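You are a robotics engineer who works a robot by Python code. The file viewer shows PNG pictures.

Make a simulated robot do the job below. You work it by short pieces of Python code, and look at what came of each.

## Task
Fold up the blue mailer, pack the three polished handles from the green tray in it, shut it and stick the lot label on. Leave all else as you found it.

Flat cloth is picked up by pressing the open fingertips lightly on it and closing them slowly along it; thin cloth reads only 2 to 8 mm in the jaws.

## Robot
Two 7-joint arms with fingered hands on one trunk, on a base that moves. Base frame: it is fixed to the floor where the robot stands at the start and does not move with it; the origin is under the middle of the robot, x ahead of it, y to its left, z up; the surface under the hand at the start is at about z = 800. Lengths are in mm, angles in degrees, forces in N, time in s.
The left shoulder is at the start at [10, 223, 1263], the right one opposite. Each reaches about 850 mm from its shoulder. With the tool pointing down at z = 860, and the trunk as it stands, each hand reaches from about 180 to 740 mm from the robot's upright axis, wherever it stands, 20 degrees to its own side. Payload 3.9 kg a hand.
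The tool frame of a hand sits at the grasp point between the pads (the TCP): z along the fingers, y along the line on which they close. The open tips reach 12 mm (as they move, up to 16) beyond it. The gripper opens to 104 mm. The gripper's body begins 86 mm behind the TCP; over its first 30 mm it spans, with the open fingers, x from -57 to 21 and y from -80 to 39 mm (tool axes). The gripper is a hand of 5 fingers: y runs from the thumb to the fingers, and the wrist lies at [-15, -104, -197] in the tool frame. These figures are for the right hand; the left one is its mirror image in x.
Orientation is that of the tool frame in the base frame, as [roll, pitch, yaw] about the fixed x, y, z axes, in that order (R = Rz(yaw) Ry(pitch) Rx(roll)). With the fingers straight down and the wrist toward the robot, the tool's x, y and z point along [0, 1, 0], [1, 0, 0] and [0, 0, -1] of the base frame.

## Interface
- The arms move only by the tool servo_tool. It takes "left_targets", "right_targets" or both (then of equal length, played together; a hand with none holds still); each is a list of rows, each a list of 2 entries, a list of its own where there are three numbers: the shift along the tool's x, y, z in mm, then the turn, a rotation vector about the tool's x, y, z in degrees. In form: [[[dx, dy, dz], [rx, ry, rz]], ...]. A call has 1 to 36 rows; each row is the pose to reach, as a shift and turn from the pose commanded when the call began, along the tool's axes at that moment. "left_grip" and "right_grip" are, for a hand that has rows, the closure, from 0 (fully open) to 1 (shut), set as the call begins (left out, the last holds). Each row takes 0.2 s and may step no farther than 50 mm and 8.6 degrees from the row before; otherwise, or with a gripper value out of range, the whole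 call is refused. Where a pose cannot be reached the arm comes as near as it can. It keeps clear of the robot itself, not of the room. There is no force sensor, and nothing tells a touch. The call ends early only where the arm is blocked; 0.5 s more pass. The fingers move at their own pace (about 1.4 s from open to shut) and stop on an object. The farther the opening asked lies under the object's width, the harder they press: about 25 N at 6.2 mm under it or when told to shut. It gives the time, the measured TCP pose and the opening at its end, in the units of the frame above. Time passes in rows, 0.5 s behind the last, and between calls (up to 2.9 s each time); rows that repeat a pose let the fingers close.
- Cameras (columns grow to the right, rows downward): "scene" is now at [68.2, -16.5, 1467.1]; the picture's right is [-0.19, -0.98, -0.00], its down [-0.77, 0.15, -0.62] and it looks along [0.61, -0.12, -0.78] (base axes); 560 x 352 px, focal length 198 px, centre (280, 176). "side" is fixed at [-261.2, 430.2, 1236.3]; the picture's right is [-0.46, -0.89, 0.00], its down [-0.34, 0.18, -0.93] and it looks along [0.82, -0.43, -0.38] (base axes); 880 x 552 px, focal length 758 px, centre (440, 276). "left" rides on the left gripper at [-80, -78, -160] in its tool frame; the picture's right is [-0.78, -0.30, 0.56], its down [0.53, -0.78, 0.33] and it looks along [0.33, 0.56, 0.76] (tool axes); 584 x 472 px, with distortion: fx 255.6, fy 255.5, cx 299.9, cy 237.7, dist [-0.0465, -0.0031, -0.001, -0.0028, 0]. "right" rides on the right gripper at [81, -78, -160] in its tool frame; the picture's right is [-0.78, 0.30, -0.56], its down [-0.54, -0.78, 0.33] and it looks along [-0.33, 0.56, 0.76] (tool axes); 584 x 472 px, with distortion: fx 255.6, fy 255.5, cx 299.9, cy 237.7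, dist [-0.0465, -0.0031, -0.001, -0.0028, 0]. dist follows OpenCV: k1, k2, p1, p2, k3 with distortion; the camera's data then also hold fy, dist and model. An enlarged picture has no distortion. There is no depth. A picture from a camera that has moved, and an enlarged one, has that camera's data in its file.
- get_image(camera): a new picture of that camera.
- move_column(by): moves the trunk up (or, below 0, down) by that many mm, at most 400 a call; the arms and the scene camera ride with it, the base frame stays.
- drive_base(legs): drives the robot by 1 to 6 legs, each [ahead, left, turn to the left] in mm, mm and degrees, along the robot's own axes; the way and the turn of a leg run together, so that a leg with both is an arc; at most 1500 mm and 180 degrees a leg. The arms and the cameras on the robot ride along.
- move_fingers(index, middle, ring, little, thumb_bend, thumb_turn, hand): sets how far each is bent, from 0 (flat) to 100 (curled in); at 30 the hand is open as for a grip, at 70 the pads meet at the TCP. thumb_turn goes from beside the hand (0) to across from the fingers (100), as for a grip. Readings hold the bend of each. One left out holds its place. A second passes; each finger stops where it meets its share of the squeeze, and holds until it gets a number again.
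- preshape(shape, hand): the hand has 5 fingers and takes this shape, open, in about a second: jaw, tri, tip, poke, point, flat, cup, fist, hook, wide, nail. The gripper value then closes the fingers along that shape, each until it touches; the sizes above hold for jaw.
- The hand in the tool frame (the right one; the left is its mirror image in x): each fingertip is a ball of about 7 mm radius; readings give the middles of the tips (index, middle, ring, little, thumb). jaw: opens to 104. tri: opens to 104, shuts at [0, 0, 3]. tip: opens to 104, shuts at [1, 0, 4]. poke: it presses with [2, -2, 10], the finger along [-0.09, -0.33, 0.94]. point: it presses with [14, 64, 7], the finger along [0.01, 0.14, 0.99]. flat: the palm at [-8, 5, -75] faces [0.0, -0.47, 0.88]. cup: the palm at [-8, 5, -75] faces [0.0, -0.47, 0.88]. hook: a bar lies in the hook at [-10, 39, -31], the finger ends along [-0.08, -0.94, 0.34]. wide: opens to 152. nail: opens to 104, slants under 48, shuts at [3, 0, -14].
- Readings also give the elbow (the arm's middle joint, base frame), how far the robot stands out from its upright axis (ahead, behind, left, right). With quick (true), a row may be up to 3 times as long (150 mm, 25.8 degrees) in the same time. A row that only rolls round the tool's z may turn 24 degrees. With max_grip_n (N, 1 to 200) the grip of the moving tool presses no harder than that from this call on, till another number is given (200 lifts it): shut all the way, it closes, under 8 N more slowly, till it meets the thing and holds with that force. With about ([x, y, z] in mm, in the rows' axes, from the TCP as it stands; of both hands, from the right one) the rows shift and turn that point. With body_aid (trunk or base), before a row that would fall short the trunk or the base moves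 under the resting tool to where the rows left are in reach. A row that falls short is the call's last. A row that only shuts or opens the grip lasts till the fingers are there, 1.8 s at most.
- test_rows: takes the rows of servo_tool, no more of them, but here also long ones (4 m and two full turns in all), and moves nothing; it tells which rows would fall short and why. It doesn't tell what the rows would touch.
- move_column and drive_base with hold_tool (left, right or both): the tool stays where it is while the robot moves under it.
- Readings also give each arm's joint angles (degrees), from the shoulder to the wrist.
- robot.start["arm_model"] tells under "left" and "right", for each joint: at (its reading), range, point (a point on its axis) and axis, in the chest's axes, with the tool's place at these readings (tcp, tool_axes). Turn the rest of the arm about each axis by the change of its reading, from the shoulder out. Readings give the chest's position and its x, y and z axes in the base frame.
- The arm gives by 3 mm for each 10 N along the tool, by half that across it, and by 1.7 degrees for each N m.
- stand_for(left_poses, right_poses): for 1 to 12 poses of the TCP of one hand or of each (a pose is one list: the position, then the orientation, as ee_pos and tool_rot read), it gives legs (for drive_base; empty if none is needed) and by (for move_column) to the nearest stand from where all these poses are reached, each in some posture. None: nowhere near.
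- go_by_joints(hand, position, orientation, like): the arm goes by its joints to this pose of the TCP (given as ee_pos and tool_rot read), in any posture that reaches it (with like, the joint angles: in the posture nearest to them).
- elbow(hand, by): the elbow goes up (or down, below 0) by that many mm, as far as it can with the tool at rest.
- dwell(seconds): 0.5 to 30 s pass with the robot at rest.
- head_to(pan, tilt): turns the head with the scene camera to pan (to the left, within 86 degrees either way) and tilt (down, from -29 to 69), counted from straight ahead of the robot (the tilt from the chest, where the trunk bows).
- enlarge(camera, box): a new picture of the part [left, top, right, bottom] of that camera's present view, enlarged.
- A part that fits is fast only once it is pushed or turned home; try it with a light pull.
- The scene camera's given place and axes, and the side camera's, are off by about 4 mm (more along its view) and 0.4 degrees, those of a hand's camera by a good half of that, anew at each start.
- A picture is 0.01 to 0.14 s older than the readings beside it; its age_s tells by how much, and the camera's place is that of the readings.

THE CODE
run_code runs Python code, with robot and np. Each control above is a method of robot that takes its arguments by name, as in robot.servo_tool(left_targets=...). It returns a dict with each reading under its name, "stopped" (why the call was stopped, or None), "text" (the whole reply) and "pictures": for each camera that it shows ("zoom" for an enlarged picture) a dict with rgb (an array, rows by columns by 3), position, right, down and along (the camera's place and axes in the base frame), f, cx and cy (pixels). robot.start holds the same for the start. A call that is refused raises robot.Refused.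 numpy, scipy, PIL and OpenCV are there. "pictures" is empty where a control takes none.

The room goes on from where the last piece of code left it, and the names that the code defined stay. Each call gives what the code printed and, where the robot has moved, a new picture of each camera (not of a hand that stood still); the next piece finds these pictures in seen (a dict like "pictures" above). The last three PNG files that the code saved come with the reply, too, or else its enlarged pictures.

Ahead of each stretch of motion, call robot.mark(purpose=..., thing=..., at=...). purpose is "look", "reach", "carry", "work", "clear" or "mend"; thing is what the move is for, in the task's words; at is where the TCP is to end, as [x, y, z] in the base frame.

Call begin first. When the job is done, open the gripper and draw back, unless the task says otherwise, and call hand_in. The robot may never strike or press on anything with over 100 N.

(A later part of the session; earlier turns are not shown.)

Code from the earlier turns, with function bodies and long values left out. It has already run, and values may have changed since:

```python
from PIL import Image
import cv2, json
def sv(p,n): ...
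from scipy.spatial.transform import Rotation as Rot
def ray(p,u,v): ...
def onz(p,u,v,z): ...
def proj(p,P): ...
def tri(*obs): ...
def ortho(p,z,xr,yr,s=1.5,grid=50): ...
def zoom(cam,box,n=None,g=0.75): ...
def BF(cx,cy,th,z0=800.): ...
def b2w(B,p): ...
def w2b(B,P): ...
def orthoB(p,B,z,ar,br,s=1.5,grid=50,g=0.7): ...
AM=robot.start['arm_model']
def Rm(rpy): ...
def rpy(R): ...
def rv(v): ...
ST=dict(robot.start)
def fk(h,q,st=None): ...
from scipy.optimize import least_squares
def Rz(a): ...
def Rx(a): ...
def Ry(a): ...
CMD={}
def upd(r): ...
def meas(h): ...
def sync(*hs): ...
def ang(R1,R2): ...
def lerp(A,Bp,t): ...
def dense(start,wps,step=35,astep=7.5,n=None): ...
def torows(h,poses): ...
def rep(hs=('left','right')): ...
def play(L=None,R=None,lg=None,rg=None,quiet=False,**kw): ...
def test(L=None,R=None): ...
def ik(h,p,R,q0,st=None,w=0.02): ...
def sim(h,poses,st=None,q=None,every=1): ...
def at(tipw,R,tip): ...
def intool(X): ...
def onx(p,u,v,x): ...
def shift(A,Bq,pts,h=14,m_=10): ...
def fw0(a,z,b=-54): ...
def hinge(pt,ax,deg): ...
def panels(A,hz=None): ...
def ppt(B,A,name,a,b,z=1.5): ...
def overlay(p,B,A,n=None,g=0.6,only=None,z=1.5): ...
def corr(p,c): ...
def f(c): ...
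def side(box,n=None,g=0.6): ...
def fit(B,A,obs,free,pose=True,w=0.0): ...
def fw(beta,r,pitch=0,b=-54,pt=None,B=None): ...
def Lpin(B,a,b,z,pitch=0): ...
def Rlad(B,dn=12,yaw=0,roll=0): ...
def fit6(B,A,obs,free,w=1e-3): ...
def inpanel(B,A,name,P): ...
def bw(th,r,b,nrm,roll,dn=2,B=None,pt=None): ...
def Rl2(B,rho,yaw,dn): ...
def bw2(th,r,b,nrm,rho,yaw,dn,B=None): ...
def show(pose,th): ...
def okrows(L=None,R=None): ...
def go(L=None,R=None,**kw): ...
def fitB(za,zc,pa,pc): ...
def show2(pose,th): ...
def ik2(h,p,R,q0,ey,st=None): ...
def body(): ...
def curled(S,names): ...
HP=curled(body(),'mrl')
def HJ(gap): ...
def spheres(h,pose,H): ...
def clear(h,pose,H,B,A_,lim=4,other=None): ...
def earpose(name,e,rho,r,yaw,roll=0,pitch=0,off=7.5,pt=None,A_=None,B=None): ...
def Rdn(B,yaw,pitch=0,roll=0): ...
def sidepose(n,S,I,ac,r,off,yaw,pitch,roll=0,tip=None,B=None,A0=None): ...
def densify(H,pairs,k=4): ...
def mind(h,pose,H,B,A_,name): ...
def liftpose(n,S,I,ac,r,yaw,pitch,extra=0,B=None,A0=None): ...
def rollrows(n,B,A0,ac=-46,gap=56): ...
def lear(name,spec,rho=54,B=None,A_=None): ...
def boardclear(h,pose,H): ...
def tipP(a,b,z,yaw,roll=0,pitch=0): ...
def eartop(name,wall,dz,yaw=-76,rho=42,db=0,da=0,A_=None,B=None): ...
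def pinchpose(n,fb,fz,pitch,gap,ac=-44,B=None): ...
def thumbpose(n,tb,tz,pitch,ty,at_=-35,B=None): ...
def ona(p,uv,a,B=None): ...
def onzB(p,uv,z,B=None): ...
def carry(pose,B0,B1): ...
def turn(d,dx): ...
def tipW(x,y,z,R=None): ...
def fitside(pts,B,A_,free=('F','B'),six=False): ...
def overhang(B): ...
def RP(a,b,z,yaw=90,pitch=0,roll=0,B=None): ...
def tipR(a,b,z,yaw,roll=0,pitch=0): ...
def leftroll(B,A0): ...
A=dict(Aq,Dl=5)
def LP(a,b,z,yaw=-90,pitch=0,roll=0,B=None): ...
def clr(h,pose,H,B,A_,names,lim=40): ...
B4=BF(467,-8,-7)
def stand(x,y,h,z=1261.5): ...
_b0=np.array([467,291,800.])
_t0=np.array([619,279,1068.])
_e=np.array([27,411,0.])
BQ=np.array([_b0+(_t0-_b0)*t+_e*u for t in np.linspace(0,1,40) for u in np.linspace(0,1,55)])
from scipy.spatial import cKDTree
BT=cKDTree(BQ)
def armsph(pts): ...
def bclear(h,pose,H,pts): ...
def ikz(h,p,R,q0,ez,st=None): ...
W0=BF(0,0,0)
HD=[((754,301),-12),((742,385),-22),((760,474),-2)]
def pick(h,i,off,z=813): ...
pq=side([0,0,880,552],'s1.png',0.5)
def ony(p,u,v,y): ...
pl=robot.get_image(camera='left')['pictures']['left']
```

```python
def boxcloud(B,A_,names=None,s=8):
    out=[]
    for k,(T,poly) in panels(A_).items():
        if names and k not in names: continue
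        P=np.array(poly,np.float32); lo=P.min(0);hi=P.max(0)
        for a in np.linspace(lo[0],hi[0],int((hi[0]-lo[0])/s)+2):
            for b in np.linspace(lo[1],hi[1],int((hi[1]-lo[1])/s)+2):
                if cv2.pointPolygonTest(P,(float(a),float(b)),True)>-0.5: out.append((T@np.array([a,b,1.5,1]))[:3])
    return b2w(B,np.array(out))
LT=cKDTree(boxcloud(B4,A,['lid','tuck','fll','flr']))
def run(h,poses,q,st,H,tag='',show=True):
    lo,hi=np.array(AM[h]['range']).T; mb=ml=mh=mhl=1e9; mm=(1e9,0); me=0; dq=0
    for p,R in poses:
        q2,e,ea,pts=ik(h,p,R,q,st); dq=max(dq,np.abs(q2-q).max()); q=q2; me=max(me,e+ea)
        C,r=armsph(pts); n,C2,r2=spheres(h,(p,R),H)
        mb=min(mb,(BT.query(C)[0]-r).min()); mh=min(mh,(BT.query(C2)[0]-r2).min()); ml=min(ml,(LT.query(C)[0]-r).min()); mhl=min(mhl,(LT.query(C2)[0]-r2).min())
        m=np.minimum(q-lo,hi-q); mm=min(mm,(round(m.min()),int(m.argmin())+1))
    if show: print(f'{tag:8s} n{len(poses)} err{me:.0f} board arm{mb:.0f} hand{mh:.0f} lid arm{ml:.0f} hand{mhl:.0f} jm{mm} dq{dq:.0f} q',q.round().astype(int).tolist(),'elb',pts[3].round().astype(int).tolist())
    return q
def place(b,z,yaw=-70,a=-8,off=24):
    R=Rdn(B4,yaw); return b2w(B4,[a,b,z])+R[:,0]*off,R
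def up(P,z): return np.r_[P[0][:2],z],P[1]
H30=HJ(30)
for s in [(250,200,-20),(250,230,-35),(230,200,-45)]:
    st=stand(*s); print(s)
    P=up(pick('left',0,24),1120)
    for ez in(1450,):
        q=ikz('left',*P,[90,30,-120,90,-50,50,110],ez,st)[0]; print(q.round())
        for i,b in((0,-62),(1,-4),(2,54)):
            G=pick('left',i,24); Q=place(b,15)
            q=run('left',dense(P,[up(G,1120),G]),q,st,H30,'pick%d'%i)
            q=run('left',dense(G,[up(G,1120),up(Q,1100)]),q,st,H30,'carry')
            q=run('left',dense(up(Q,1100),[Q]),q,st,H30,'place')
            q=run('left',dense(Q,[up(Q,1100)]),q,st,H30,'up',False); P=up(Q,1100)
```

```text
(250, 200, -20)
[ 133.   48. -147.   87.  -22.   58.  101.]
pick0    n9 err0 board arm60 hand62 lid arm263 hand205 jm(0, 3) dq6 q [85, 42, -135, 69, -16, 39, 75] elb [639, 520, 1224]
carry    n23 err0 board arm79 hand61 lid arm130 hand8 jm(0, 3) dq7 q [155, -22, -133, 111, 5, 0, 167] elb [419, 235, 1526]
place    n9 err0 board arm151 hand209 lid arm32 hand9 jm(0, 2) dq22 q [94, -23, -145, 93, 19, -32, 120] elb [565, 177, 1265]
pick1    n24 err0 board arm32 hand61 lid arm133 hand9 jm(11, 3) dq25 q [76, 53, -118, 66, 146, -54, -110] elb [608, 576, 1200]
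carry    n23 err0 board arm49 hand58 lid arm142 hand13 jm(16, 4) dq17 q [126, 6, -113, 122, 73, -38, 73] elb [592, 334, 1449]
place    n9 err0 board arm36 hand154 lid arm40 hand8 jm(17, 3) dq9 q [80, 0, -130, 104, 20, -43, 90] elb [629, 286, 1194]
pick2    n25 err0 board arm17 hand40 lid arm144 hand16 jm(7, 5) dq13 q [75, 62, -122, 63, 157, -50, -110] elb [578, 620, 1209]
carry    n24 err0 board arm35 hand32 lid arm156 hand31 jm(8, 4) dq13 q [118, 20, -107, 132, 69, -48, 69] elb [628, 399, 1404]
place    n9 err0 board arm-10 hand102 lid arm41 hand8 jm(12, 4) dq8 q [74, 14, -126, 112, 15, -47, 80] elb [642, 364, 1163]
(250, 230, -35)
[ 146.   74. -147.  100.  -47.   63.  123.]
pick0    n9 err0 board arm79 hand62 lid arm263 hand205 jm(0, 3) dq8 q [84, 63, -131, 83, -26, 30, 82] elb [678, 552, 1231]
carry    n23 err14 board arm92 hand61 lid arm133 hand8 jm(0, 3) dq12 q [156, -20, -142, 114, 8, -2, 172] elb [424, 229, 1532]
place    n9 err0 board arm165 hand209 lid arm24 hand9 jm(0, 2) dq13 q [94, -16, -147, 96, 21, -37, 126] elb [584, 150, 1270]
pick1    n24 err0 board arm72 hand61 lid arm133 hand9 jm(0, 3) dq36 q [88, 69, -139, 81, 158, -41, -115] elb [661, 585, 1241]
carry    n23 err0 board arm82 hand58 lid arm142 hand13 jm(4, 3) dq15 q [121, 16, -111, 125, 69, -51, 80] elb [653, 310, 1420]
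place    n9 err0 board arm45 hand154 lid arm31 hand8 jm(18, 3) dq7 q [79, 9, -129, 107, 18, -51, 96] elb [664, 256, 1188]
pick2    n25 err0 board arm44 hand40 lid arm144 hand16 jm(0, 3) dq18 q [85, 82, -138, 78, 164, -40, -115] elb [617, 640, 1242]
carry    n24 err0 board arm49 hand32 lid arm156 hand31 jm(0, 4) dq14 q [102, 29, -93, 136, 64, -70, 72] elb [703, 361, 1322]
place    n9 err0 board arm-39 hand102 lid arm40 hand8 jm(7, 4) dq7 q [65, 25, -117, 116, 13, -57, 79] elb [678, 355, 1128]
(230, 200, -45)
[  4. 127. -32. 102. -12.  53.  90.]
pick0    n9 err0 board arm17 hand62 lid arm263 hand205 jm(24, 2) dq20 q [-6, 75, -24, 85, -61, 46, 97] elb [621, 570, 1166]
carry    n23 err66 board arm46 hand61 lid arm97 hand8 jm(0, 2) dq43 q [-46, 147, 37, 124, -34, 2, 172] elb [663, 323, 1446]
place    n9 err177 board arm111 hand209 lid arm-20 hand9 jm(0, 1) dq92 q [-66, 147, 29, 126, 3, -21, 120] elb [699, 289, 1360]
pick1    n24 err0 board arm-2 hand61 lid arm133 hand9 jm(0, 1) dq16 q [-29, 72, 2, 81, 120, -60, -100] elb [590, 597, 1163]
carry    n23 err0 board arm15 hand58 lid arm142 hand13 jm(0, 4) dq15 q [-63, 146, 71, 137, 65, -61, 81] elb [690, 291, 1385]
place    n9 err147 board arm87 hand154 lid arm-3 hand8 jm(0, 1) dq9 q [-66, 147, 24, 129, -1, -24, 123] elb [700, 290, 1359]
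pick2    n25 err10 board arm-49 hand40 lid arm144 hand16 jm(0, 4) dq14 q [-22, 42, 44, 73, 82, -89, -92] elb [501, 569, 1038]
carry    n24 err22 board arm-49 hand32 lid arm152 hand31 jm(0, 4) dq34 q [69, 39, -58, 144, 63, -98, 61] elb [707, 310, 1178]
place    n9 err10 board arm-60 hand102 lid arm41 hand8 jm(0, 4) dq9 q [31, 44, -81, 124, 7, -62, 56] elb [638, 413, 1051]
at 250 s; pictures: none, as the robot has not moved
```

```python
import time
def _rod(a,t):
    K=np.array([[0,-a[2],a[1]],[a[2],0,-a[0]],[-a[1],a[0],0]]); return np.eye(3)+np.sin(t)*K+(1-np.cos(t))*K@K
_M={h:(np.array(AM[h]['point']),np.array(AM[h]['axis'])/np.linalg.norm(AM[h]['axis'],axis=1)[:,None],np.array(AM[h]['at']),np.array(AM[h]['tcp']),np.array(AM[h]['tool_axes']).T,np.array(AM[h]['range']).T) for h in('left','right')}
def fkf(h,q,C,c):
    Pp,Ax,at_,tcp,TA,_=_M[h]; R=C.copy(); t=c.copy(); pts=np.empty((7,3)); axs=np.empty((7,3)); d=np.radians(q-at_)
    for i in range(7):
        pts[i]=R@Pp[i]+t; axs[i]=R@Ax[i]; R=R@_rod(Ax[i],d[i]); t=pts[i]-R@Pp[i]
    return R@tcp+t,R@TA,pts,axs
def ikf(h,p,R,q,st,it=3):
    C=np.array(st['chest axes'],float).T; c=np.array(st['chest position'],float); lo,hi=_M[h][5]; q=np.array(q,float)
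    for k in range(it+1):
        P,Q,pts,axs=fkf(h,q,C,c); E=R@Q.T; e=np.r_[p-P,150*0.5*np.array([E[2,1]-E[1,2],E[0,2]-E[2,0],E[1,0]-E[0,1]])]
        if k==it: break
        J=np.vstack([np.cross(axs,P-pts).T,150*axs.T]); free=np.ones(7,bool)
        for _ in range(3):
            Jf=J*free; dq=np.degrees(Jf.T@np.linalg.solve(Jf@Jf.T+4*np.eye(6),e)); bad=((q+dq<lo)|(q+dq>hi))&free
            if not bad.any(): break
            free&=~bad
        q=np.clip(q+dq,lo,hi)
    return q,np.linalg.norm(e),pts
def runf(h,poses,q,st,H):
    lo,hi=_M[h][5]; Cs=[];rs=[];Q=[];me=0; q=np.array(q,float); q0=q
    for p,R in poses:
        q,e,pts=ikf(h,p,R,q,st); me=max(me,e); Q.append(q); C,r=armsph(pts); Cs.append(C); rs.append(r)
    Q=np.array(Q); C=np.concatenate(Cs); r=np.concatenate(rs)
    return q,dict(err=me,ab=(BT.query(C)[0]-r).min(),al=(LT.query(C)[0]-r).min(),jm=np.minimum(Q-lo,hi-Q).min(),dq=np.abs(np.diff(np.vstack([q0,Q]),axis=0)).max(),w=np.abs(Q[:,5]).min(),elb=pts[3].round())
def handc(h,poses,H):
    S=[spheres(h,P,H) for P in poses]; C=np.concatenate([s[1] for s in S]); r=np.concatenate([s[2] for s in S])
    return (BT.query(C)[0]-r).min(),(LT.query(C)[0]-r).min()
def cyc(h,i,b,yawB,gy,gz,gyaw,gp,gr):
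    G=pick(h,i,24); Q=place(b,15,yawB) if h=='left' else (b2w(B4,[-8,b,15])-Rdn(B4,yawB)[:,0]*24,Rdn(B4,yawB))
    Rg=Rdn(W0,gyaw,gp,gr)
    W=[G,up(G,870),(np.array([735,gy+20,gz-10]),Rg),(np.array([590,gy,gz]),Rg),(np.array([490,gy-60,gz]),Rg),up(Q,900),Q]
    return W
t0=time.time()
for h,yawB,gy,gz,gyaw in(('left',-70,205,985,-75),('right',80,225,985,90)):
    W=cyc(h,0,0,yawB,gy,gz,gyaw,0,0); print(h,[np.round(handc(h,dense(W[k],[W[k+1]],step=15),H30)) for k in range(6)])
st=stand(250,230,-30); W=cyc('left',0,0,-70,205,985,-75,0,0)
q=ikz('left',*W[0],[90,50,-130,80,-20,30,70],1230,st)[0]; print(runf('left',dense(W[0],W[1:]),q,st,H30),time.time()-t0)
```

```text
left [array([ 64., 207.]), array([ 26., 153.]), array([16., 22.]), array([39.,  7.]), array([127.,  18.]), array([151.,   8.])]
right [array([ 55., 101.]), array([ 54., 103.]), array([ 7., 44.]), array([21., 33.]), array([104.,  19.]), array([259.,  11.])]
(array([  76.14571873,    7.54581575, -125.14889049,  104.48196198,
         20.03493406,  -49.25051521,   88.12743763]), {'err': np.float64(81.56169674490909), 'ab': np.float64(6.326228072498594), 'al': np.float64(31.944496868248756), 'jm': np.float64(1.0058970275445063), 'dq': np.float64(89.75226127490723), 'w': np.float64(0.24027262863012383), 'elb': array([ 653.,  287., 1173.])}) 0.2621018886566162
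at 250 s; pictures: none, as the robot has not moved
```

```python
def chestc(st,C,r):
    Q=(C-np.array(st['chest position']))@np.array(st['chest axes']).T
    d=np.linalg.norm(np.maximum(np.abs(Q-[10,0,-70])-[130,125,130],0),axis=1)
    d2=np.linalg.norm(np.maximum(np.abs(Q-[10,0,-300])-[90,100,100],0),axis=1)
    return (np.minimum(d,d2)-r).min()
def runf(h,poses,q,st,H):
    lo,hi=_M[h][5]; Cs=[];rs=[];Q=[];me=0; q=np.array(q,float); q0=q
    for p,R in poses:
        q,e,pts=ikf(h,p,R,q,st,2); me=max(me,e); Q.append(q); C,r=armsph(pts); Cs.append(C); rs.append(r)
    Q=np.array(Q); C=np.concatenate(Cs); r=np.concatenate(rs); Cf=np.concatenate([c[7:] for c in Cs]); rf=np.concatenate([c[7:] for c in rs])
    return q,dict(err=me,ab=(BT.query(C)[0]-r).min(),al=(LT.query(C)[0]-r).min(),ch=chestc(st,Cf,rf),jm=np.minimum(Q-lo,hi-Q).min(),dq=np.abs(np.diff(np.vstack([q0,Q]),axis=0)).max(),w=np.abs(Q[:,5]).min(),elb=pts[3].round())
def evalp(h,x,ids=(0,2),show=False):
    sx,sy,sh,yawB,gy,gz,gyaw,gp,gr,ez=x; st=stand(sx,sy,sh); cost=0
    for i in ids:
        W=cyc(h,i,(-62,-4,54)[i],yawB,gy,gz,gyaw,gp,gr)
        if i==ids[0]:
            q0=[70,50,-110,80,-20,40,70] if h=='left' else [70,40,-110,80,20,-40,-70]
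            q=ikz(h,*W[0],QI.get(h,q0),ez,st)[0]
            hb,hl=handc(h,dense(W[1],W[2:6],step=30),H30); cost+=max(0,30-hb)*2+max(0,17-hl)*2
            if show: print('hand',hb,hl,q.round())
            P=dense(W[0],W[1:],step=45)
        else: P=dense(Wp[-1],Wp[::-1][1:-2]+[W[1],W[0]]+W[1:],step=45)
        q,d=runf(h,P,q,st,H30); Wp=W
        cost+=min(d['err'],100)*1.0+max(0,50-d['ab'])+max(0,35-d['al'])+max(0,30-d['ch'])+max(0,10-d['jm'])*2+max(0,min(d['dq'],60)-15)+max(0,15-d['w'])
        if show: print(i,q.round(),{k:np.round(v) for k,v in d.items()})
    return cost+0.02*np.hypot(sx-38,sy-61)+0.1*abs(sh)+0.1*(abs(gp)+abs(gr))
QI={}
def search(h,lo,hi,T,seed=0,pop=None):
    rng=np.random.default_rng(seed); t0=time.time(); lo=np.array(lo,float);hi=np.array(hi,float); pop=pop or []
    while time.time()-t0<T:
        if len(pop)<60: x=rng.uniform(lo,hi)
        else:
            pop.sort(key=lambda e:e[0]); x=np.clip(pop[int(rng.integers(0,6))][1]+rng.normal(size=len(lo))*(hi-lo)*rng.choice([0.04,0.12])*(rng.random(len(lo))<0.6),lo,hi)
        pop.append((evalp(h,x),x))
    pop.sort(key=lambda e:e[0]); return pop
LB=([120,50,-70,-100,170,960,-120,-30,-30,1150],[265,550,10,-10,260,1120,-20,30,30,1280])
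popL=search('left',*LB,45); print(len(popL),popL[0][0],popL[0][1].round()); evalp('left',popL[0][1],(0,1,2),True)
```

```text
46 76.1433506135269 [ 2.230e+02  2.800e+02 -2.900e+01 -2.900e+01  1.780e+02  1.053e+03
 -1.000e+02  1.800e+01 -1.000e+00  1.279e+03]
hand 45.104700736845736 29.609611515252773 [  89.   39. -147.   69.    4.   34.   68.]
0 [  80.  -21. -131.   78.   46.  -63.  119.] {'err': np.float64(0.0), 'ab': np.float64(60.0), 'al': np.float64(70.0), 'ch': np.float64(95.0), 'jm': np.float64(0.0), 'dq': np.float64(10.0), 'w': np.float64(1.0), 'elb': array([ 532.,  215., 1200.])}
1 [  83.  -14. -133.   92.   41.  -66.  127.] {'err': np.float64(0.0), 'ab': np.float64(59.0), 'al': np.float64(78.0), 'ch': np.float64(81.0), 'jm': np.float64(0.0), 'dq': np.float64(10.0), 'w': np.float64(4.0), 'elb': array([ 562.,  238., 1213.])}
2 [  87.  -11. -139.  104.   36.  -68.  137.] {'err': np.float64(0.0), 'ab': np.float64(51.0), 'al': np.float64(91.0), 'ch': np.float64(65.0), 'jm': np.float64(1.0), 'dq': np.float64(11.0), 'w': np.float64(3.0), 'elb': array([ 580.,  252., 1232.])}
at 250 s; pictures: none, as the robot has not moved
```

```python
RB=([120,100,-10,40,170,960,20,-30,-30,1050],[265,520,70,130,260,1120,130,30,30,1280])
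popR=search('right',*RB,45); print(len(popR),popR[0][0],popR[0][1].round()); evalp('right',popR[0][1],(0,1,2),True)
```

```text
98 84.61590324729424 [ 1.630e+02  3.660e+02  3.000e+01  7.300e+01  2.100e+02  1.067e+03
  8.400e+01 -3.000e+00  1.000e+00  1.186e+03]
hand 29.102630623470922 18.02124823609938 [  69.   55. -107.   65.  138.  -31.  -72.]
0 [ 112.  143. -133.   92.  111.  -60.  -96.] {'err': np.float64(0.0), 'ab': np.float64(119.0), 'al': np.float64(28.0), 'ch': np.float64(229.0), 'jm': np.float64(1.0), 'dq': np.float64(11.0), 'w': np.float64(32.0), 'elb': array([ 184., -118., 1155.])}
1 [ 109.  140. -138.  102.  109.  -49.  -87.] {'err': np.float64(0.0), 'ab': np.float64(55.0), 'al': np.float64(6.0), 'ch': np.float64(238.0), 'jm': np.float64(3.0), 'dq': np.float64(11.0), 'w': np.float64(24.0), 'elb': array([ 193., -126., 1170.])}
2 [ 105.  133. -144.  111.  106.  -36.  -77.] {'err': np.float64(0.0), 'ab': np.float64(18.0), 'al': np.float64(38.0), 'ch': np.float64(218.0), 'jm': np.float64(3.0), 'dq': np.float64(11.0), 'w': np.float64(36.0), 'elb': array([ 227., -140., 1193.])}
at 250 s; pictures: none, as the robot has not moved
```

```python
import cProfile,pstats,io
pr_=cProfile.Profile(); pr_.enable(); evalp('left',popL[0][1]); pr_.disable(); s_=io.StringIO(); pstats.Stats(pr_,stream=s_).sort_stats('cumtime').print_stats(12); print(s_.getvalue()[:2200])
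```

```text
         114998 function calls (114974 primitive calls) in 0.684 seconds

   Ordered by: cumulative time
   List reduced from 266 to 12 due to restriction <12>

   ncalls  tottime  percall  cumtime  percall filename:lineno(function)
        1    0.001    0.001    0.684    0.684 code186:12(evalp)
        1    0.000    0.000    0.387    0.387 code181:16(ikz)
      197    0.049    0.000    0.303    0.002 code181:18(f)
at 250 s; pictures: none, as the robot has not moved
```

```python
def swiv(h,p,R,q,ez,st,k=2,n=14,marg=0):
    C=np.array(st['chest axes'],float).T; c=np.array(st['chest position'],float); lo,hi=_M[h][5]
    q,e,pts=ikf(h,p,R,q,st,8)
    for _ in range(n):
        P,Q,pts,axs=fkf(h,q,C,c); J=np.vstack([np.cross(axs,P-pts).T,150*axs.T]); nv=np.linalg.svd(J)[2][-1]
        g=sum(np.cross(axs[i],pts[3]-pts[i])[k]*nv[i] for i in range(3)); d=ez-pts[3][k]
        if abs(d)<2: break
        s=np.clip(np.degrees(d/g) if abs(g)>1e-6 else 0,-12,12); q2=q+s*nv
        if (q2<lo+marg).any() or (q2>hi-marg).any():
            q2=q+0.25*s*nv
            if (q2<lo+marg).any() or (q2>hi-marg).any(): break
        q,e,pts=ikf(h,p,R,q2,st,2)
    return q,e,pts
def pickL(i,off,z,pp,pr):
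    (x,y),th=HD[i]; d=np.array([np.cos(np.radians(th)),np.sin(np.radians(th))])
    return np.r_[np.array([x,y])+off*d,z],Rdn(W0,th-90,pp,pr)
def placeL(a,b,z,yaw,off,pp,pr,B=None):
    B=B or B4; return b2w(B,[a,b,z])+Rdn(B,yaw)[:,0]*off,Rdn(B,yaw,pp,pr)
def cycL(i,a,b,yawB,gy,gz,gyaw,gp,gr,pp,pr):
    G=pickL(i,24,813,pp,pr); Q=placeL(a,b,15,yawB,24,pp,pr); Rg=Rdn(W0,gyaw,gp,gr); Rm_=lerp((G[0],Rg),Q,0.5)[1]
    return [G,up(G,880),(np.array([745,gy+50,gz-25]),lerp((G[0],Rg),G,0.4)[1]),(np.array([620,gy,gz]),Rg),(np.array([500,gy-80,gz-20]),Rm_),up(Q,900),Q]
def evalp(h,x,ids=(0,2),show=False):
    sx,sy,sh,yawB,gy,gz,gyaw,gp,gr,ez,pp,pr=x; st=stand(sx,sy,sh); cost=0
    for i in ids:
        W=cycL(i,0,(-55,-10,35)[i],yawB,gy,gz,gyaw,gp,gr,pp,pr)
        if i==ids[0]:
            q=swiv(h,*W[0],[85,45,-135,72,-10,36,72],ez,st)[0]
            hb,hl=handc(h,dense(W[1],W[2:6],step=30),H30); cost+=max(0,35-hb)*2+max(0,25-hl)*2
            if show: print('hand',hb,hl,q.round())
            P=dense(W[0],W[1:],step=45)
        else: P=dense(Wp[-1],Wp[::-1][1:-2]+[W[1],W[0]]+W[1:],step=45)
        q,d=runf(h,P,q,st,H30); Wp=W
        cost+=min(d['err'],100)*1.0+max(0,60-d['ab'])+max(0,45-d['al'])+max(0,40-d['ch'])+max(0,12-d['jm'])*2+max(0,min(d['dq'],60)-13)+0.3*max(0,15-d['w'])+0.3*len(P)
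        if show: print(i,len(P),q.round(),{k:np.round(v) for k,v in d.items()})
    return cost+0.02*np.hypot(sx-38,sy-61)+0.1*abs(sh)+0.05*(abs(gp)+abs(gr))+0.4*(abs(pp)+abs(pr))
LB=([150,150,-55,-80,150,980,-120,-30,-30,1170,-14,-14],[262,420,0,0,240,1120,-20,30,30,1280,5,5])
x0=np.r_[popL[0][1],0,0]; x0[9]=1230
pop=[(evalp('left',x0),x0)]*60
for sd in range(2): pop=search('left',*LB,50,sd,pop)
print(len(pop),pop[0][0],pop[0][1].round().tolist()); evalp('left',pop[0][1],(0,1,2),True)
```

```text
515 69.76364513400839 [212.0, 316.0, -35.0, -25.0, 182.0, 1076.0, -114.0, 30.0, 4.0, 1213.0, 3.0, -4.0]
hand 51.54497537184398 25.01755105172048 [  81.   46. -132.   64.   -9.   40.   78.]
0 22 [  79.  -16. -129.   75.   42.  -65.  125.] {'err': np.float64(0.0), 'ab': np.float64(59.0), 'al': np.float64(77.0), 'ch': np.float64(94.0), 'jm': np.float64(7.0), 'dq': np.float64(14.0), 'w': np.float64(4.0), 'elb': array([ 533.,  237., 1189.])}
1 46 [  84.  -14. -135.   87.   41.  -65.  135.] {'err': np.float64(0.0), 'ab': np.float64(59.0), 'al': np.float64(85.0), 'ch': np.float64(92.0), 'jm': np.float64(8.0), 'dq': np.float64(14.0), 'w': np.float64(5.0), 'elb': array([ 549.,  244., 1215.])}
2 49 [  62.    7. -109.   97.   18.  -82.  113.] {'err': np.float64(40.0), 'ab': np.float64(-30.0), 'al': np.float64(79.0), 'ch': np.float64(87.0), 'jm': np.float64(7.0), 'dq': np.float64(65.0), 'w': np.float64(4.0), 'elb': array([ 591.,  348., 1102.])}
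at 250 s; pictures: none, as the robot has not moved
```

```python
def pickR(i,off,z,pp,pr):
    (x,y),th=HD[i]; d=np.array([np.cos(np.radians(th)),np.sin(np.radians(th))])
    return np.r_[np.array([x,y])+off*d,z],Rdn(W0,th+90,pp,pr)
def placeR(a,b,z,yaw,off,pp,pr,B=None):
    B=B or B4; return b2w(B,[a,b,z])-Rdn(B,yaw)[:,0]*off,Rdn(B,yaw,pp,pr)
def cycR(i,a,b,yawB,gy,gz,gyaw,gp,gr,pp,pr):
    G=pickR(i,24,813,pp,pr); Q=placeR(a,b,15,yawB,24,pp,pr); Rg=Rdn(W0,gyaw,gp,gr); Rm_=lerp((G[0],Rg),Q,0.5)[1]
    return [G,up(G,880),(np.array([750,gy+30,gz-25]),lerp((G[0],Rg),G,0.4)[1]),(np.array([620,gy,gz]),Rg),(np.array([480,gy-60,gz-20]),Rm_),up(Q,900),Q]
_evalL=evalp
def evalR(x,ids=(0,2),show=False):
    h='right'; sx,sy,sh,yawB,gy,gz,gyaw,gp,gr,ez,pp,pr=x; st=stand(sx,sy,sh); cost=0
    for i in ids:
        W=cycR(i,-10,(55,0,-50)[i],yawB,gy,gz,gyaw,gp,gr,pp,pr)
        if i==ids[0]:
            q=swiv(h,*W[0],[69,55,-107,65,138,-31,-72],ez,st)[0]
            hb,hl=handc(h,dense(W[1],W[2:6],step=30),H30); cost+=max(0,35-hb)*2+max(0,25-hl)*2
            if show: print('hand',hb,hl,q.round())
            P=dense(W[0],W[1:],step=45)
        else: P=dense(Wp[-1],Wp[::-1][1:-2]+[W[1],W[0]]+W[1:],step=45)
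        q,d=runf(h,P,q,st,H30); Wp=W
        cost+=min(d['err'],100)*1.0+max(0,60-d['ab'])+max(0,45-d['al'])+max(0,40-d['ch'])+max(0,12-d['jm'])*2+max(0,min(d['dq'],60)-13)+0.3*max(0,15-d['w'])+0.3*len(P)
        if show: print(i,len(P),q.round(),{k:np.round(v) for k,v in d.items()})
    return cost+0.02*np.hypot(sx-38,sy-61)+0.1*abs(sh)+0.05*(abs(gp)+abs(gr))+0.4*(abs(pp)+abs(pr))
def evalp(h,x,ids=(0,2),show=False): return evalR(x,ids,show) if h=='right' else _evalL(h,x,ids,show)
RB=([130,150,-5,20,150,980,20,-30,-30,1100,-14,-14],[262,520,70,110,240,1120,130,30,30,1280,8,14])
x0=np.r_[popR[0][1],0,0]
popR2=[(evalR(x0),x0)]
for sd in range(2): popR2=search('right',*RB,55,sd,popR2)
print(len(popR2),popR2[0][0],popR2[0][1].round().tolist()); evalR(popR2[0][1],(0,1,2),True)
```

```text
620 62.49001167617837 [197.0, 477.0, 19.0, 84.0, 204.0, 1036.0, 117.0, 9.0, -2.0, 1222.0, -6.0, -9.0]
hand 35.657973488021675 25.162600711379426 [  82.   52. -127.   72.  139.  -24.  -78.]
0 17 [ 121.  137. -139.  102.   94.  -60.  -95.] {'err': np.float64(0.0), 'ab': np.float64(85.0), 'al': np.float64(46.0), 'ch': np.float64(256.0), 'jm': np.float64(8.0), 'dq': np.float64(12.0), 'w': np.float64(25.0), 'elb': array([ 171.,  -13., 1130.])}
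1 37 [ 115.  131. -138.   92.  107.  -59. -107.] {'err': np.float64(1.0), 'ab': np.float64(27.0), 'al': np.float64(46.0), 'ch': np.float64(259.0), 'jm': np.float64(0.0), 'dq': np.float64(27.0), 'w': np.float64(8.0), 'elb': array([ 185.,  -30., 1162.])}
2 42 [ 118.  131. -136.   82.  110.  -65. -115.] {'err': np.float64(0.0), 'ab': np.float64(40.0), 'al': np.float64(45.0), 'ch': np.float64(235.0), 'jm': np.float64(11.0), 'dq': np.float64(11.0), 'w': np.float64(28.0), 'elb': array([ 192.,  -30., 1156.])}
at 250 s; pictures: none, as the robot has not moved
```

```python
def evalL(x,ids=(0,2),show=False):
    h='left'; sx,sy,sh,yawB,gy,gz,gyaw,gp,gr,ez,pp,pr=x; st=stand(sx,sy,sh); cost=0
    for i in ids:
        W=cycL(i,0,(-55,-10,35)[i],yawB,gy,gz,gyaw,gp,gr,pp,pr)
        if i==ids[0]:
            q=swiv(h,*W[0],[82,55,-130,72,150,-41,-108],ez,st)[0]
            hb,hl=handc(h,dense(W[1],W[2:6],step=30),H30); cost+=max(0,35-hb)*2+max(0,25-hl)*2
            if show: print('hand',hb,hl,q.round())
            P=dense(W[0],W[1:],step=45)
        else: P=dense(Wp[-1],Wp[::-1][1:-2]+[W[1],W[0]]+W[1:],step=45)
        q,d=runf(h,P,q,st,H30); Wp=W
        cost+=min(d['err'],100)*1.0+max(0,60-d['ab'])+max(0,45-d['al'])+max(0,40-d['ch'])+max(0,12-d['jm'])*2+max(0,min(d['dq'],60)-13)+1.0*max(0,25-d['w'])+0.3*len(P)
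        if show: print(i,len(P),q.round(),{k:np.round(v) for k,v in d.items()})
    return cost+0.02*np.hypot(sx-38,sy-61)+0.1*abs(sh)+0.05*(abs(gp)+abs(gr))+0.4*(abs(pp)+abs(pr))
def evalp(h,x,ids=(0,2),show=False): return evalR(x,ids,show) if h=='right' else evalL(x,ids,show)
LB=([150,150,-60,-80,150,980,-120,-10,-30,1170,-14,-14],[262,440,0,0,240,1120,-20,45,30,1280,5,5])
x0=pop[0][1].copy(); x1=np.array([240,280,-35,-35,180,1060,-80,25,0,1225,0,-5.])
pop2=[(evalL(x0),x0),(evalL(x1),x1)]*30
for sd in range(2): pop2=search('left',*LB,55,sd,pop2)
print(len(pop2),pop2[0][0],pop2[0][1].round().tolist()); evalL(pop2[0][1],(0,1,2),True)
```

```text
617 42.06591771303053 [187.0, 334.0, -46.0, -11.0, 182.0, 1118.0, -63.0, -10.0, 8.0, 1198.0, -8.0, -2.0]
hand 56.248639041897874 27.891214432292863 [  70.   61. -107.   71.  127.  -39.  -69.]
0 21 [  78.   -6. -122.   70.   58.  -69.  123.] {'err': np.float64(0.0), 'ab': np.float64(78.0), 'al': np.float64(64.0), 'ch': np.float64(141.0), 'jm': np.float64(17.0), 'dq': np.float64(16.0), 'w': np.float64(42.0), 'elb': array([ 533.,  223., 1187.])}
1 42 [  83.   -2. -127.   83.   57.  -68.  132.] {'err': np.float64(0.0), 'ab': np.float64(68.0), 'al': np.float64(68.0), 'ch': np.float64(149.0), 'jm': np.float64(19.0), 'dq': np.float64(19.0), 'w': np.float64(44.0), 'elb': array([ 557.,  236., 1209.])}
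2 44 [  87.    0. -134.   93.   56.  -65.  141.] {'err': np.float64(0.0), 'ab': np.float64(60.0), 'al': np.float64(80.0), 'ch': np.float64(149.0), 'jm': np.float64(7.0), 'dq': np.float64(19.0), 'w': np.float64(36.0), 'elb': array([ 571.,  243., 1234.])}
at 250 s; pictures: none, as the robot has not moved
```

```python
S2=(195,332,-46); st2=stand(*S2); st1=dict(ST)
def rel(P,s_from,s_to):
    R=Rz(s_to[2]-s_from[2]); return np.r_[s_to[:2],0]+R@(P[0]-np.r_[s_from[:2],0]),R@P[1]
S1=tuple(ST['robot x, y, heading']); print(S1)
G=pickL(0,24,813,-6,0)
qg=swiv('left',*G,[70,61,-107,71,127,-39,-69],1205,st2)[0]
HOV=(np.array([750,315,1135.]),Rdn(W0,-75,0,0))
qh,d=runf('left',dense(G,[up(G,900),HOV],step=20,astep=4),qg,st2,H30); print('pick q',qg.round(),'hover q',qh.round(),{k:np.round(v) for k,v in d.items()})
HOV1=rel(HOV,S2,S1); print(HOV1[0].round(),np.round(rpy(HOV1[1])))
c0=CMD['left']
Ll=dense(c0,[up(c0,895),(np.array([440,170,990.]),Rdn(W0,-75,0,0)),HOV1],step=45,astep=8)
q=sim('left',Ll,every=2); print(len(Ll),handc('left',Ll,HJ(34)))
r0=CMD['right']
Rr=dense(r0,[(r0[0]+[-22,0,85],r0[1]),(np.array([360,-170,965.]),Rdn(W0,45,0,0))],step=30)
sim('right',Rr,every=2); print(len(Rr),[clr('right',P,HP,B4,A,None,10) for P in Rr[:5]])
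```

```text
(38.6, 61.5, 0.4)
pick q [  72.   63. -111.   76.  129.  -34.  -71.] hover q [ 115.   88. -102.  111.   99.  -65.   -6.] {'err': np.float64(0.0), 'ab': np.float64(74.0), 'al': np.float64(250.0), 'ch': np.float64(315.0), 'jm': np.float64(33.0), 'dq': np.float64(5.0), 'w': np.float64(36.0), 'elb': array([ 616.,  690., 1270.])}
[ 434.  452. 1135.] [180.   0.  61.]
0 tcp [445. 111. 871.] q [  83.   31. -117.   90.  -59.   34.  119.] e 0.0 0.0 elb [ 334.  435. 1220.] wr [ 472.  213. 1068.]
2 tcp [442. 140. 941.] q [  96.   38. -122.  103.  -63.   30.  136.] e 0.0 0.0 elb [ 313.  473. 1283.] wr [ 451.  245. 1139.]
4 tcp [ 440.  189. 1000.] q [ 111.   47. -130.  113.  -69.   27.  155.] e 0.0 0.0 elb [ 268.  514. 1336.] wr [ 421.  293. 1197.]
6 tcp [ 438.  264. 1038.] q [ 122.   61. -135.  118.  -72.   33.  162.] e 0.0 0.0 elb [ 199.  563. 1343.] wr [ 398.  362. 1236.]
8 tcp [ 436.  339. 1077.] q [ 133.   75. -137.  118.  -76.   44.  168.] e 0.0 0.0 elb [ 130.  596. 1321.] wr [ 376.  426. 1274.]
10 tcp [ 434.  414. 1116.] q [ 141.   86. -134.  115.  -79.   58.  172.] e 0.0 0.0 elb [  82.  609. 1285.] wr [ 357.  486. 1313.]
11 tcp [ 434.  452. 1135.] q [ 159.   89. -147.  111.  -80.   64.  172.] e 1.0 0.8 elb [  68.  611. 1274.] wr [ 351.  518. 1332.]
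12 (np.float64(89.95396489967533), np.float64(71.2499356981578))
0 tcp [474. -80. 857.] q [ 23.  18. -20.  94.  46. -89. -44.] e 0.0 0.0 elb [ 187. -258.  984.] wr [ 460. -156. 1067.]
2 tcp [459. -80. 913.] q [ 25.  19. -19. 103.  48. -97. -37.] e 0.0 0.0 elb [ 195. -264.  990.] wr [ 446. -156. 1123.]
4 tcp [ 420. -116.  934.] q [ 16.  23. -10. 117.  49. -98. -30.] e 0.0 0.0 elb [ 147. -289.  979.] wr [ 387. -198. 1140.]
6 tcp [ 380. -152.  955.] q [  6.  26.   2. 129.  51. -98. -23.] e 0.0 0.0 elb [  94. -305.  973.] wr [ 327. -237. 1155.]
7 tcp [ 360. -170.  965.] q [  0.  26.   9. 134.  53. -98. -21.] e 0.0 0.0 elb [  68. -309.  971.] wr [ 297. -254. 1162.]
8 [{}, {}, {}, {}, {}]
at 250 s; pictures: none, as the robot has not moved
```

```python
def jpath(h,q0,q1,st,H,n=10):
    C=np.array(st['chest axes'],float).T; c=np.array(st['chest position'],float)
    for t in np.linspace(0,1,n+1):
        q=np.array(q0)*(1-t)+np.array(q1)*t; P,Q,pts,_=fkf(h,q,C,c); Ca,ra=armsph(pts)
        print(round(t,1),P.round(),'z-axis',Q[:,2].round(2),'hand b/l',np.round(handc(h,[(P,Q)],H)),'arm',round((BT.query(Ca)[0]-ra).min()),'elb',pts[3].round())
U=(np.array([432,125,950.]),Rdn(W0,-90,0,0))
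Ll=dense(c0,[up(c0,890),U],step=32); q=sim('left',Ll,every=5)
qh1=ikf('left',*HOV1,qh,st1,6)[0]
jpath('left',q,qh1,st1,HJ(34))
def arc(s0,leg,t):
    th=np.radians(leg[2])*t; v=np.array(leg[:2],float)*t
    d=v if abs(th)<1e-6 else (Rz(np.degrees(th)/2)[:2,:2]@v)*np.sin(th/2)/(th/2)
    return (*(np.array(s0[:2])+Rz(s0[2])[:2,:2]@d),s0[2]+np.degrees(th))
def legto(s0,s1):
    th=np.radians(s1[2]-s0[2]); d=Rz(-s0[2]-np.degrees(th)/2)[:2,:2]@(np.array(s1[:2])-s0[:2])
    return [*(d*((th/2)/np.sin(th/2) if abs(th)>1e-6 else 1)).round(1).tolist(),round(s1[2]-s0[2],1)]
leg=legto(S1,S2); print(leg)
qr=sim('right',Rr,every=20)
for t in np.linspace(0,1,6):
    s=arc(S1,leg,t); st=stand(*s); C=np.array(st['chest axes']).T
    P,Q,pts,_=fkf('left',qh1,C,st['chest position']); Pr,Qr,ptr,_=fkf('right',qr,C,st['chest position'])
    print(np.round(s),P.round(),bclear('left',(P,Q),HJ(34),pts),'R',Pr.round(),ptr[3].round(),clr('right',(Pr,Qr),HP,B4,A,None,60))
```

```text
0 tcp [445. 111. 860.] q [  82.   30. -116.   89.  -59.   34.  118.] e 0.0 0.0 elb [ 334.  433. 1213.] wr [ 472.  213. 1057.]
3 tcp [432. 125. 950.] q [  97.   37. -121.  104.  -62.   31.  135.] e 0.0 0.0 elb [ 318.  466. 1286.] wr [ 447.  229. 1147.]
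0.0 [432. 125. 950.] z-axis [-0. -0. -1.] hand b/l [140.  91.] arm 139 elb [ 318.  466. 1286.]
0.1 [ 468.  110. 1003.] z-axis [ 0.1  -0.23 -0.97] hand b/l [141.  62.] arm 135 elb [ 300.  490. 1292.]
0.2 [ 515.  119. 1060.] z-axis [ 0.27 -0.37 -0.89] hand b/l [142.  38.] arm 132 elb [ 279.  512. 1297.]
0.3 [ 564.  154. 1111.] z-axis [ 0.46 -0.39 -0.8 ] hand b/l [118.  65.] arm 139 elb [ 257.  533. 1301.]
0.4 [ 603.  212. 1150.] z-axis [ 0.6  -0.3  -0.74] hand b/l [ 79. 139.] arm 156 elb [ 232.  551. 1302.]
0.5 [ 622.  282. 1170.] z-axis [ 0.65 -0.15 -0.74] hand b/l [ 78. 212.] arm 174 elb [ 207.  567. 1302.]
0.6 [ 619.  351. 1173.] z-axis [ 0.61 -0.   -0.79] hand b/l [ 84. 263.] arm 193 elb [ 180.  581. 1299.]
0.7 [ 593.  407. 1163.] z-axis [ 0.49  0.09 -0.87] hand b/l [ 90. 298.] arm 213 elb [ 152.  593. 1295.]
0.8 [ 549.  443. 1148.] z-axis [ 0.32  0.12 -0.94] hand b/l [ 92. 317.] arm 234 elb [ 125.  601. 1288.]
0.9 [ 494.  456. 1136.] z-axis [ 0.15  0.08 -0.99] hand b/l [121. 327.] arm 260 elb [  97.  608. 1280.]
1.0 [ 434.  452. 1135.] z-axis [-0.  0. -1.] hand b/l [167. 337.] arm 289 elb [  69.  611. 1270.]
[40.5, 318.6, -46.4]
0 tcp [474. -80. 857.] q [ 23.  18. -20.  94.  46. -89. -44.] e 0.0 0.0 elb [ 187. -258.  984.] wr [ 460. -156. 1067.]
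7 tcp [ 360. -170.  965.] q [  0.  26.   9. 134.  53. -98. -21.] e 0.0 0.0 elb [  68. -309.  971.] wr [ 297. -254. 1162.]
[39. 62.  0.] [ 430.  457. 1134.] (292, 170) R [ 361. -166.  964.] [  69. -306.  969.] {}
[ 51. 124.  -9.] [ 501.  451. 1134.] (236, 106) R [ 333. -152.  964.] [  22. -243.  969.] {}
[ 74. 184. -18.] [ 571.  434. 1134.] (193, 62) R [ 307. -133.  964.] [ -14. -174.  969.] {}
[106. 240. -27.] [ 637.  407. 1134.] (172, 55) R [ 285. -111.  964.] [ -38. -100.  969.] {}
[147. 290. -37.] [ 697.  368. 1134.] (171, 79) R [267. -86. 964.] [-50. -22. 969.] {}
[195. 332. -46.] [ 751.  321. 1134.] (125, 128) R [253. -58. 964.] [-50.  56. 969.] {}
at 250 s; pictures: none, as the robot has not moved
```

```python
U=(np.array([408,150,975.]),Rdn(W0,-82,0,0))
Rr=dense(r0,[(r0[0]+[-22,0,85],r0[1]),(np.array([350,-160,965.]),Rdn(W0,45,0,0))],n=7)
Ll=dense(c0,[up(c0,890),U],n=7)
print([clr('left',P,HJ(34),B4,A,None,8) for P in Ll[:4]], clear('left',Ll[3],HJ(34),B4,A,lim=-50,other=('right',Rr[3],HP)))
robot.mark(purpose='clear',thing='blue mailer',at=U[0].round().tolist())
r=go(L=Ll,R=Rr)
pr_a=zoom('right',[0,0,584,472]); pl_a=zoom('left',[0,0,584,472])
jpath('left',ST['left_joint angles'],qh1,ST,HJ(34),5)
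pq=side([330,80,700,430],'s1.png',0.6); overlay(pq,B4,A,'s1.png')
pb_s=zoom('scene',[205,120,335,245],'s2.png',0.6)
```

```text
[{}, {}, {}, {}] []
left pos [409.6 149.3 973.9] rpy [179.7   0.    8. ] err [ 1.6 -0.7 -1.1] aerr 0.3 gap 34.2 
   q [106.8, 42.0, -129.1, 114.6, -69.8, 24.7, 150.6] elbow [291.0, 490.8, 1322.8] 
   bend [56.0, 56.0, 56.0, 56.0, 57.0, 100.0] tips [[-6.1, 25.6, 4.7], [10.8, 24.8, 3.6], [27.0, 24.7, -0.1], [42.4, 27.5, -11.7], [-0.1, -25.4, 2.8]]
right pos [ 351.6 -163.   967.1] rpy [1.800e+02 1.000e-01 1.352e+02] err [ 1.6 -3.   2.1] aerr 0.2 gap 0.0 
   q [-0.5, 26.7, 7.7, 136.0, 52.9, -98.3, -19.1] elbow [63.1, -315.3, 973.9] 
   bend [29.0, 100.0, 100.0, 100.0, 99.0, 87.0] tips [[14.4, 61.8, -0.7], [-10.0, -6.6, -57.8], [-24.8, -10.5, -62.3], [-37.1, -10.5, -67.5], [17.6, 30.6, -26.3]]
0.0 [407. 150. 977.] z-axis [ 0.01 -0.   -1.  ] hand b/l [172. 119.] arm 171 elb [ 291.  492. 1325.]
0.2 [ 486.  132. 1080.] z-axis [ 0.27 -0.38 -0.89] hand b/l [168.  75.] arm 169 elb [ 253.  530. 1322.]
0.4 [ 576.  216. 1163.] z-axis [ 0.59 -0.31 -0.74] hand b/l [ 98. 149.] arm 184 elb [ 211.  562. 1315.]
0.6 [ 599.  351. 1180.] z-axis [ 0.61 -0.01 -0.79] hand b/l [ 96. 265.] arm 210 elb [ 165.  587. 1303.]
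0.8 [ 538.  442. 1149.] z-axis [ 0.31  0.12 -0.94] hand b/l [ 99. 317.] arm 243 elb [ 116.  603. 1288.]
1.0 [ 432.  452. 1135.] z-axis [ 0.  0. -1.] hand b/l [169. 338.] arm 290 elb [  67.  611. 1270.]
at 252 s; pictures: scene, right, left, side, s1.png, s2.png
```

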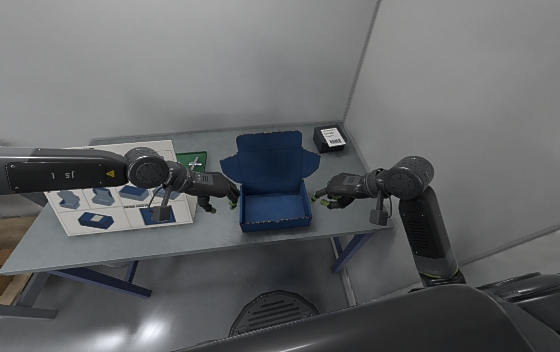

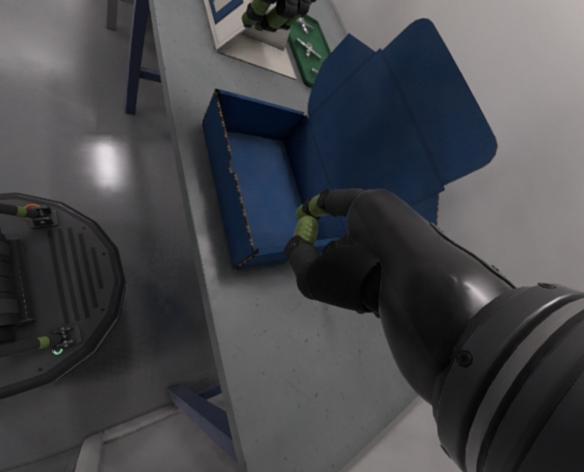

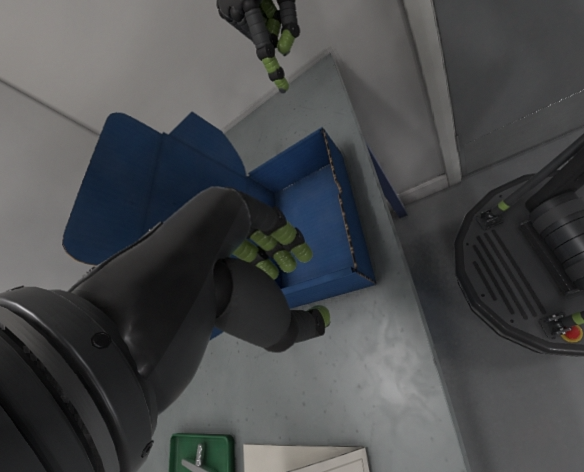

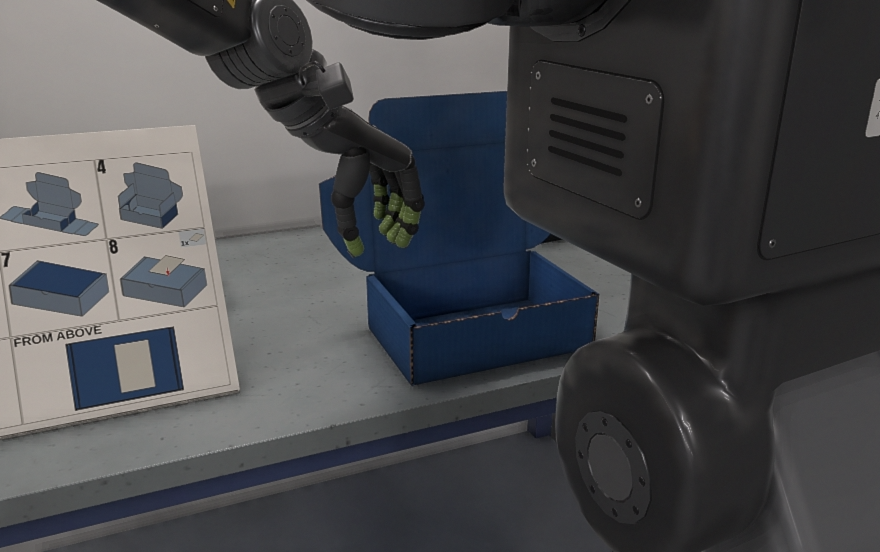

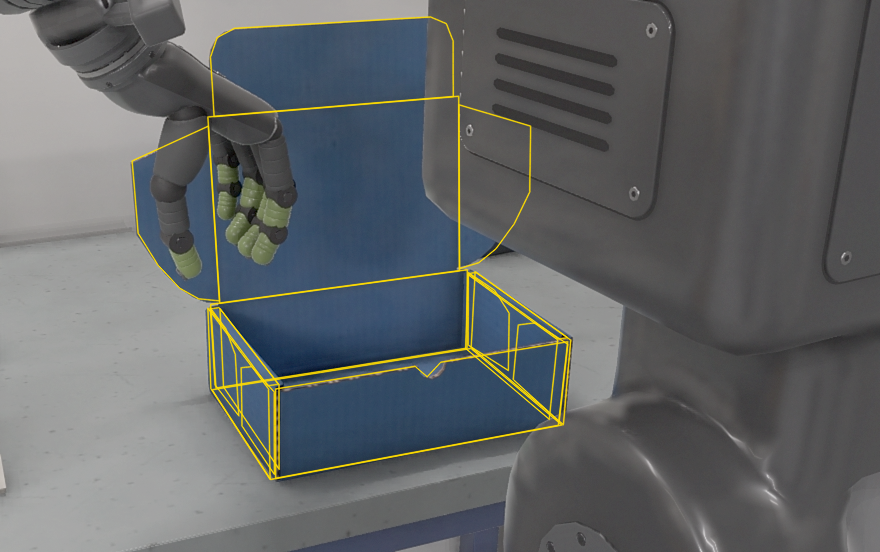

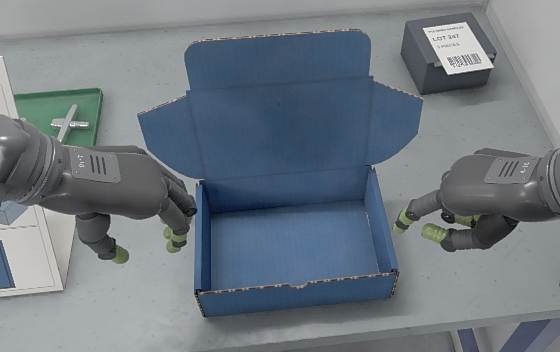

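```python
pd1=zoom('scene',[308,118,352,158],'s1.png',0.8)
pr_t2=zoom('right',[275,10,345,90],'s2.png',0.7)
pq=side([355,240,615,400],'s3.png',0.55)
pbd=side([50,315,200,420])
pr_d=zoom('right',[400,150,584,320])
```

```text
at 252 s; pictures: s1.png, s2.png, s3.png
```

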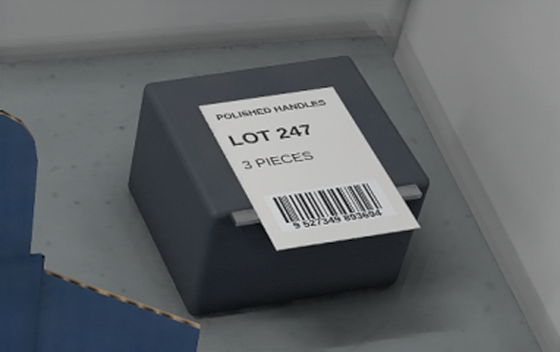

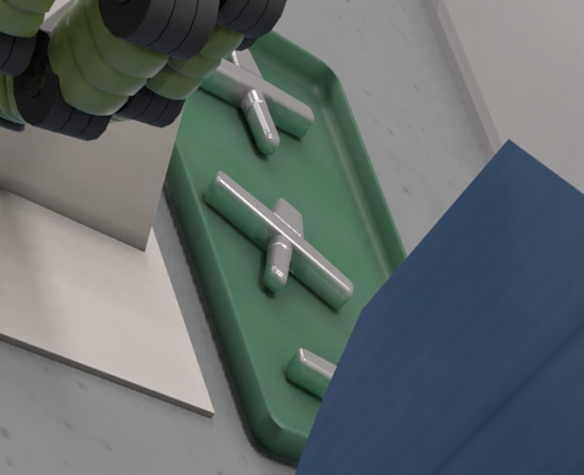

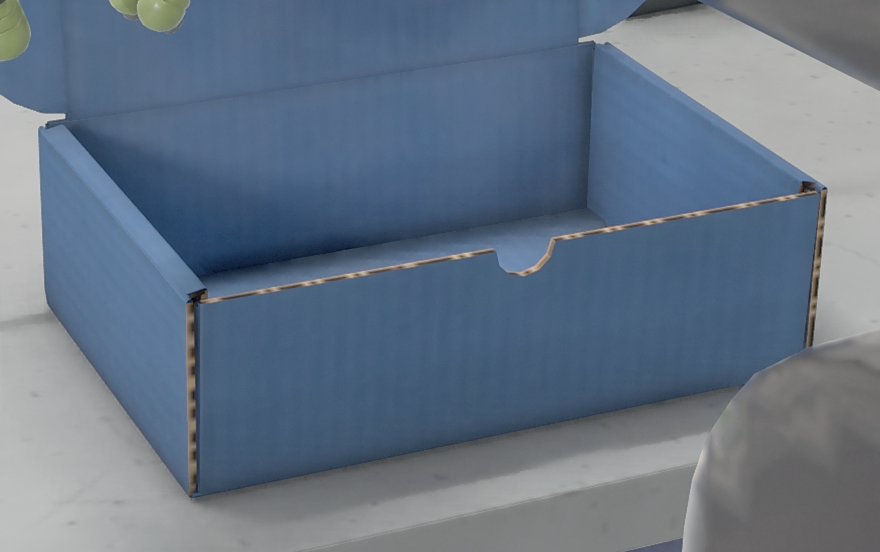

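```python
obs=[(pq,'F',(-148,114.5,1.2),(200,301)),(pq,'F',(-148,-114.5,1.2),(818,193)),(pq,'Sl',(-77.5,118,0),(192,496)),(pq,'Sl',(77.5,118,0),(47,305)),(pq,'Sl',(77.5,189,0),(39,128)),(pq,'B',(148,114.5,1.2),(49,122)),(pq,'B',(148,-107,1.2),(594,42))]
B5,A=fit(B4,A,obs,['F','B'])
robot.mark(purpose='reach',thing='polished handle',at=HOV1[0].round().tolist())
r=upd(robot.go_by_joints(hand='left',position=HOV1[0].tolist(),orientation=list(map(float,rpy(HOV1[1]))),like=qh1.round(1).tolist()))
print(r['stopped']); CMD['left']=HOV1; rep(['left']); print(ST['stands out'])
```

```text
B [465.9  -9.6] -5.69 {'F': 89.3, 'B': 88.3, 'eBr': 90.0, 'lid': -0.5, 'flr': 12.5, 'eFr': 90.0, 'Sr': 90.0, 'Ir': 180.0, 'Dr': 0.0, 'eBl': 88.9, 'eFl': 88.7, 'tuck': 0.4, 'fll': 1.7, 'Sl': 90.0, 'Il': 180.0, 'Dl': 0.0} res mm [0.3, -0.5, 0.5, -0.4, -1.9, 0.4, 0.7, -1.0, 1.2, 0.5, 2.3, 0.8, -3.0, 1.9]
None
left pos [ 433.3  452.4 1135. ] rpy [-179.9   -0.2   61.4] err [-0.3  0.7  0. ] aerr 0.2 gap 34.3 
   q [114.1, 89.0, -100.8, 111.5, 98.9, -65.5, -6.1] elbow [69.8, 609.0, 1266.5] 
   bend [56.0, 56.0, 56.0, 56.0, 57.0, 100.0] tips [[-6.1, 25.6, 4.7], [10.8, 24.8, 3.6], [27.0, 24.7, -0.1], [42.4, 27.5, -11.7], [-0.1, -25.4, 2.8]]
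[466.0, 315.0, 614.0, 443.0]
at 257 s; pictures: scene, left, side
```

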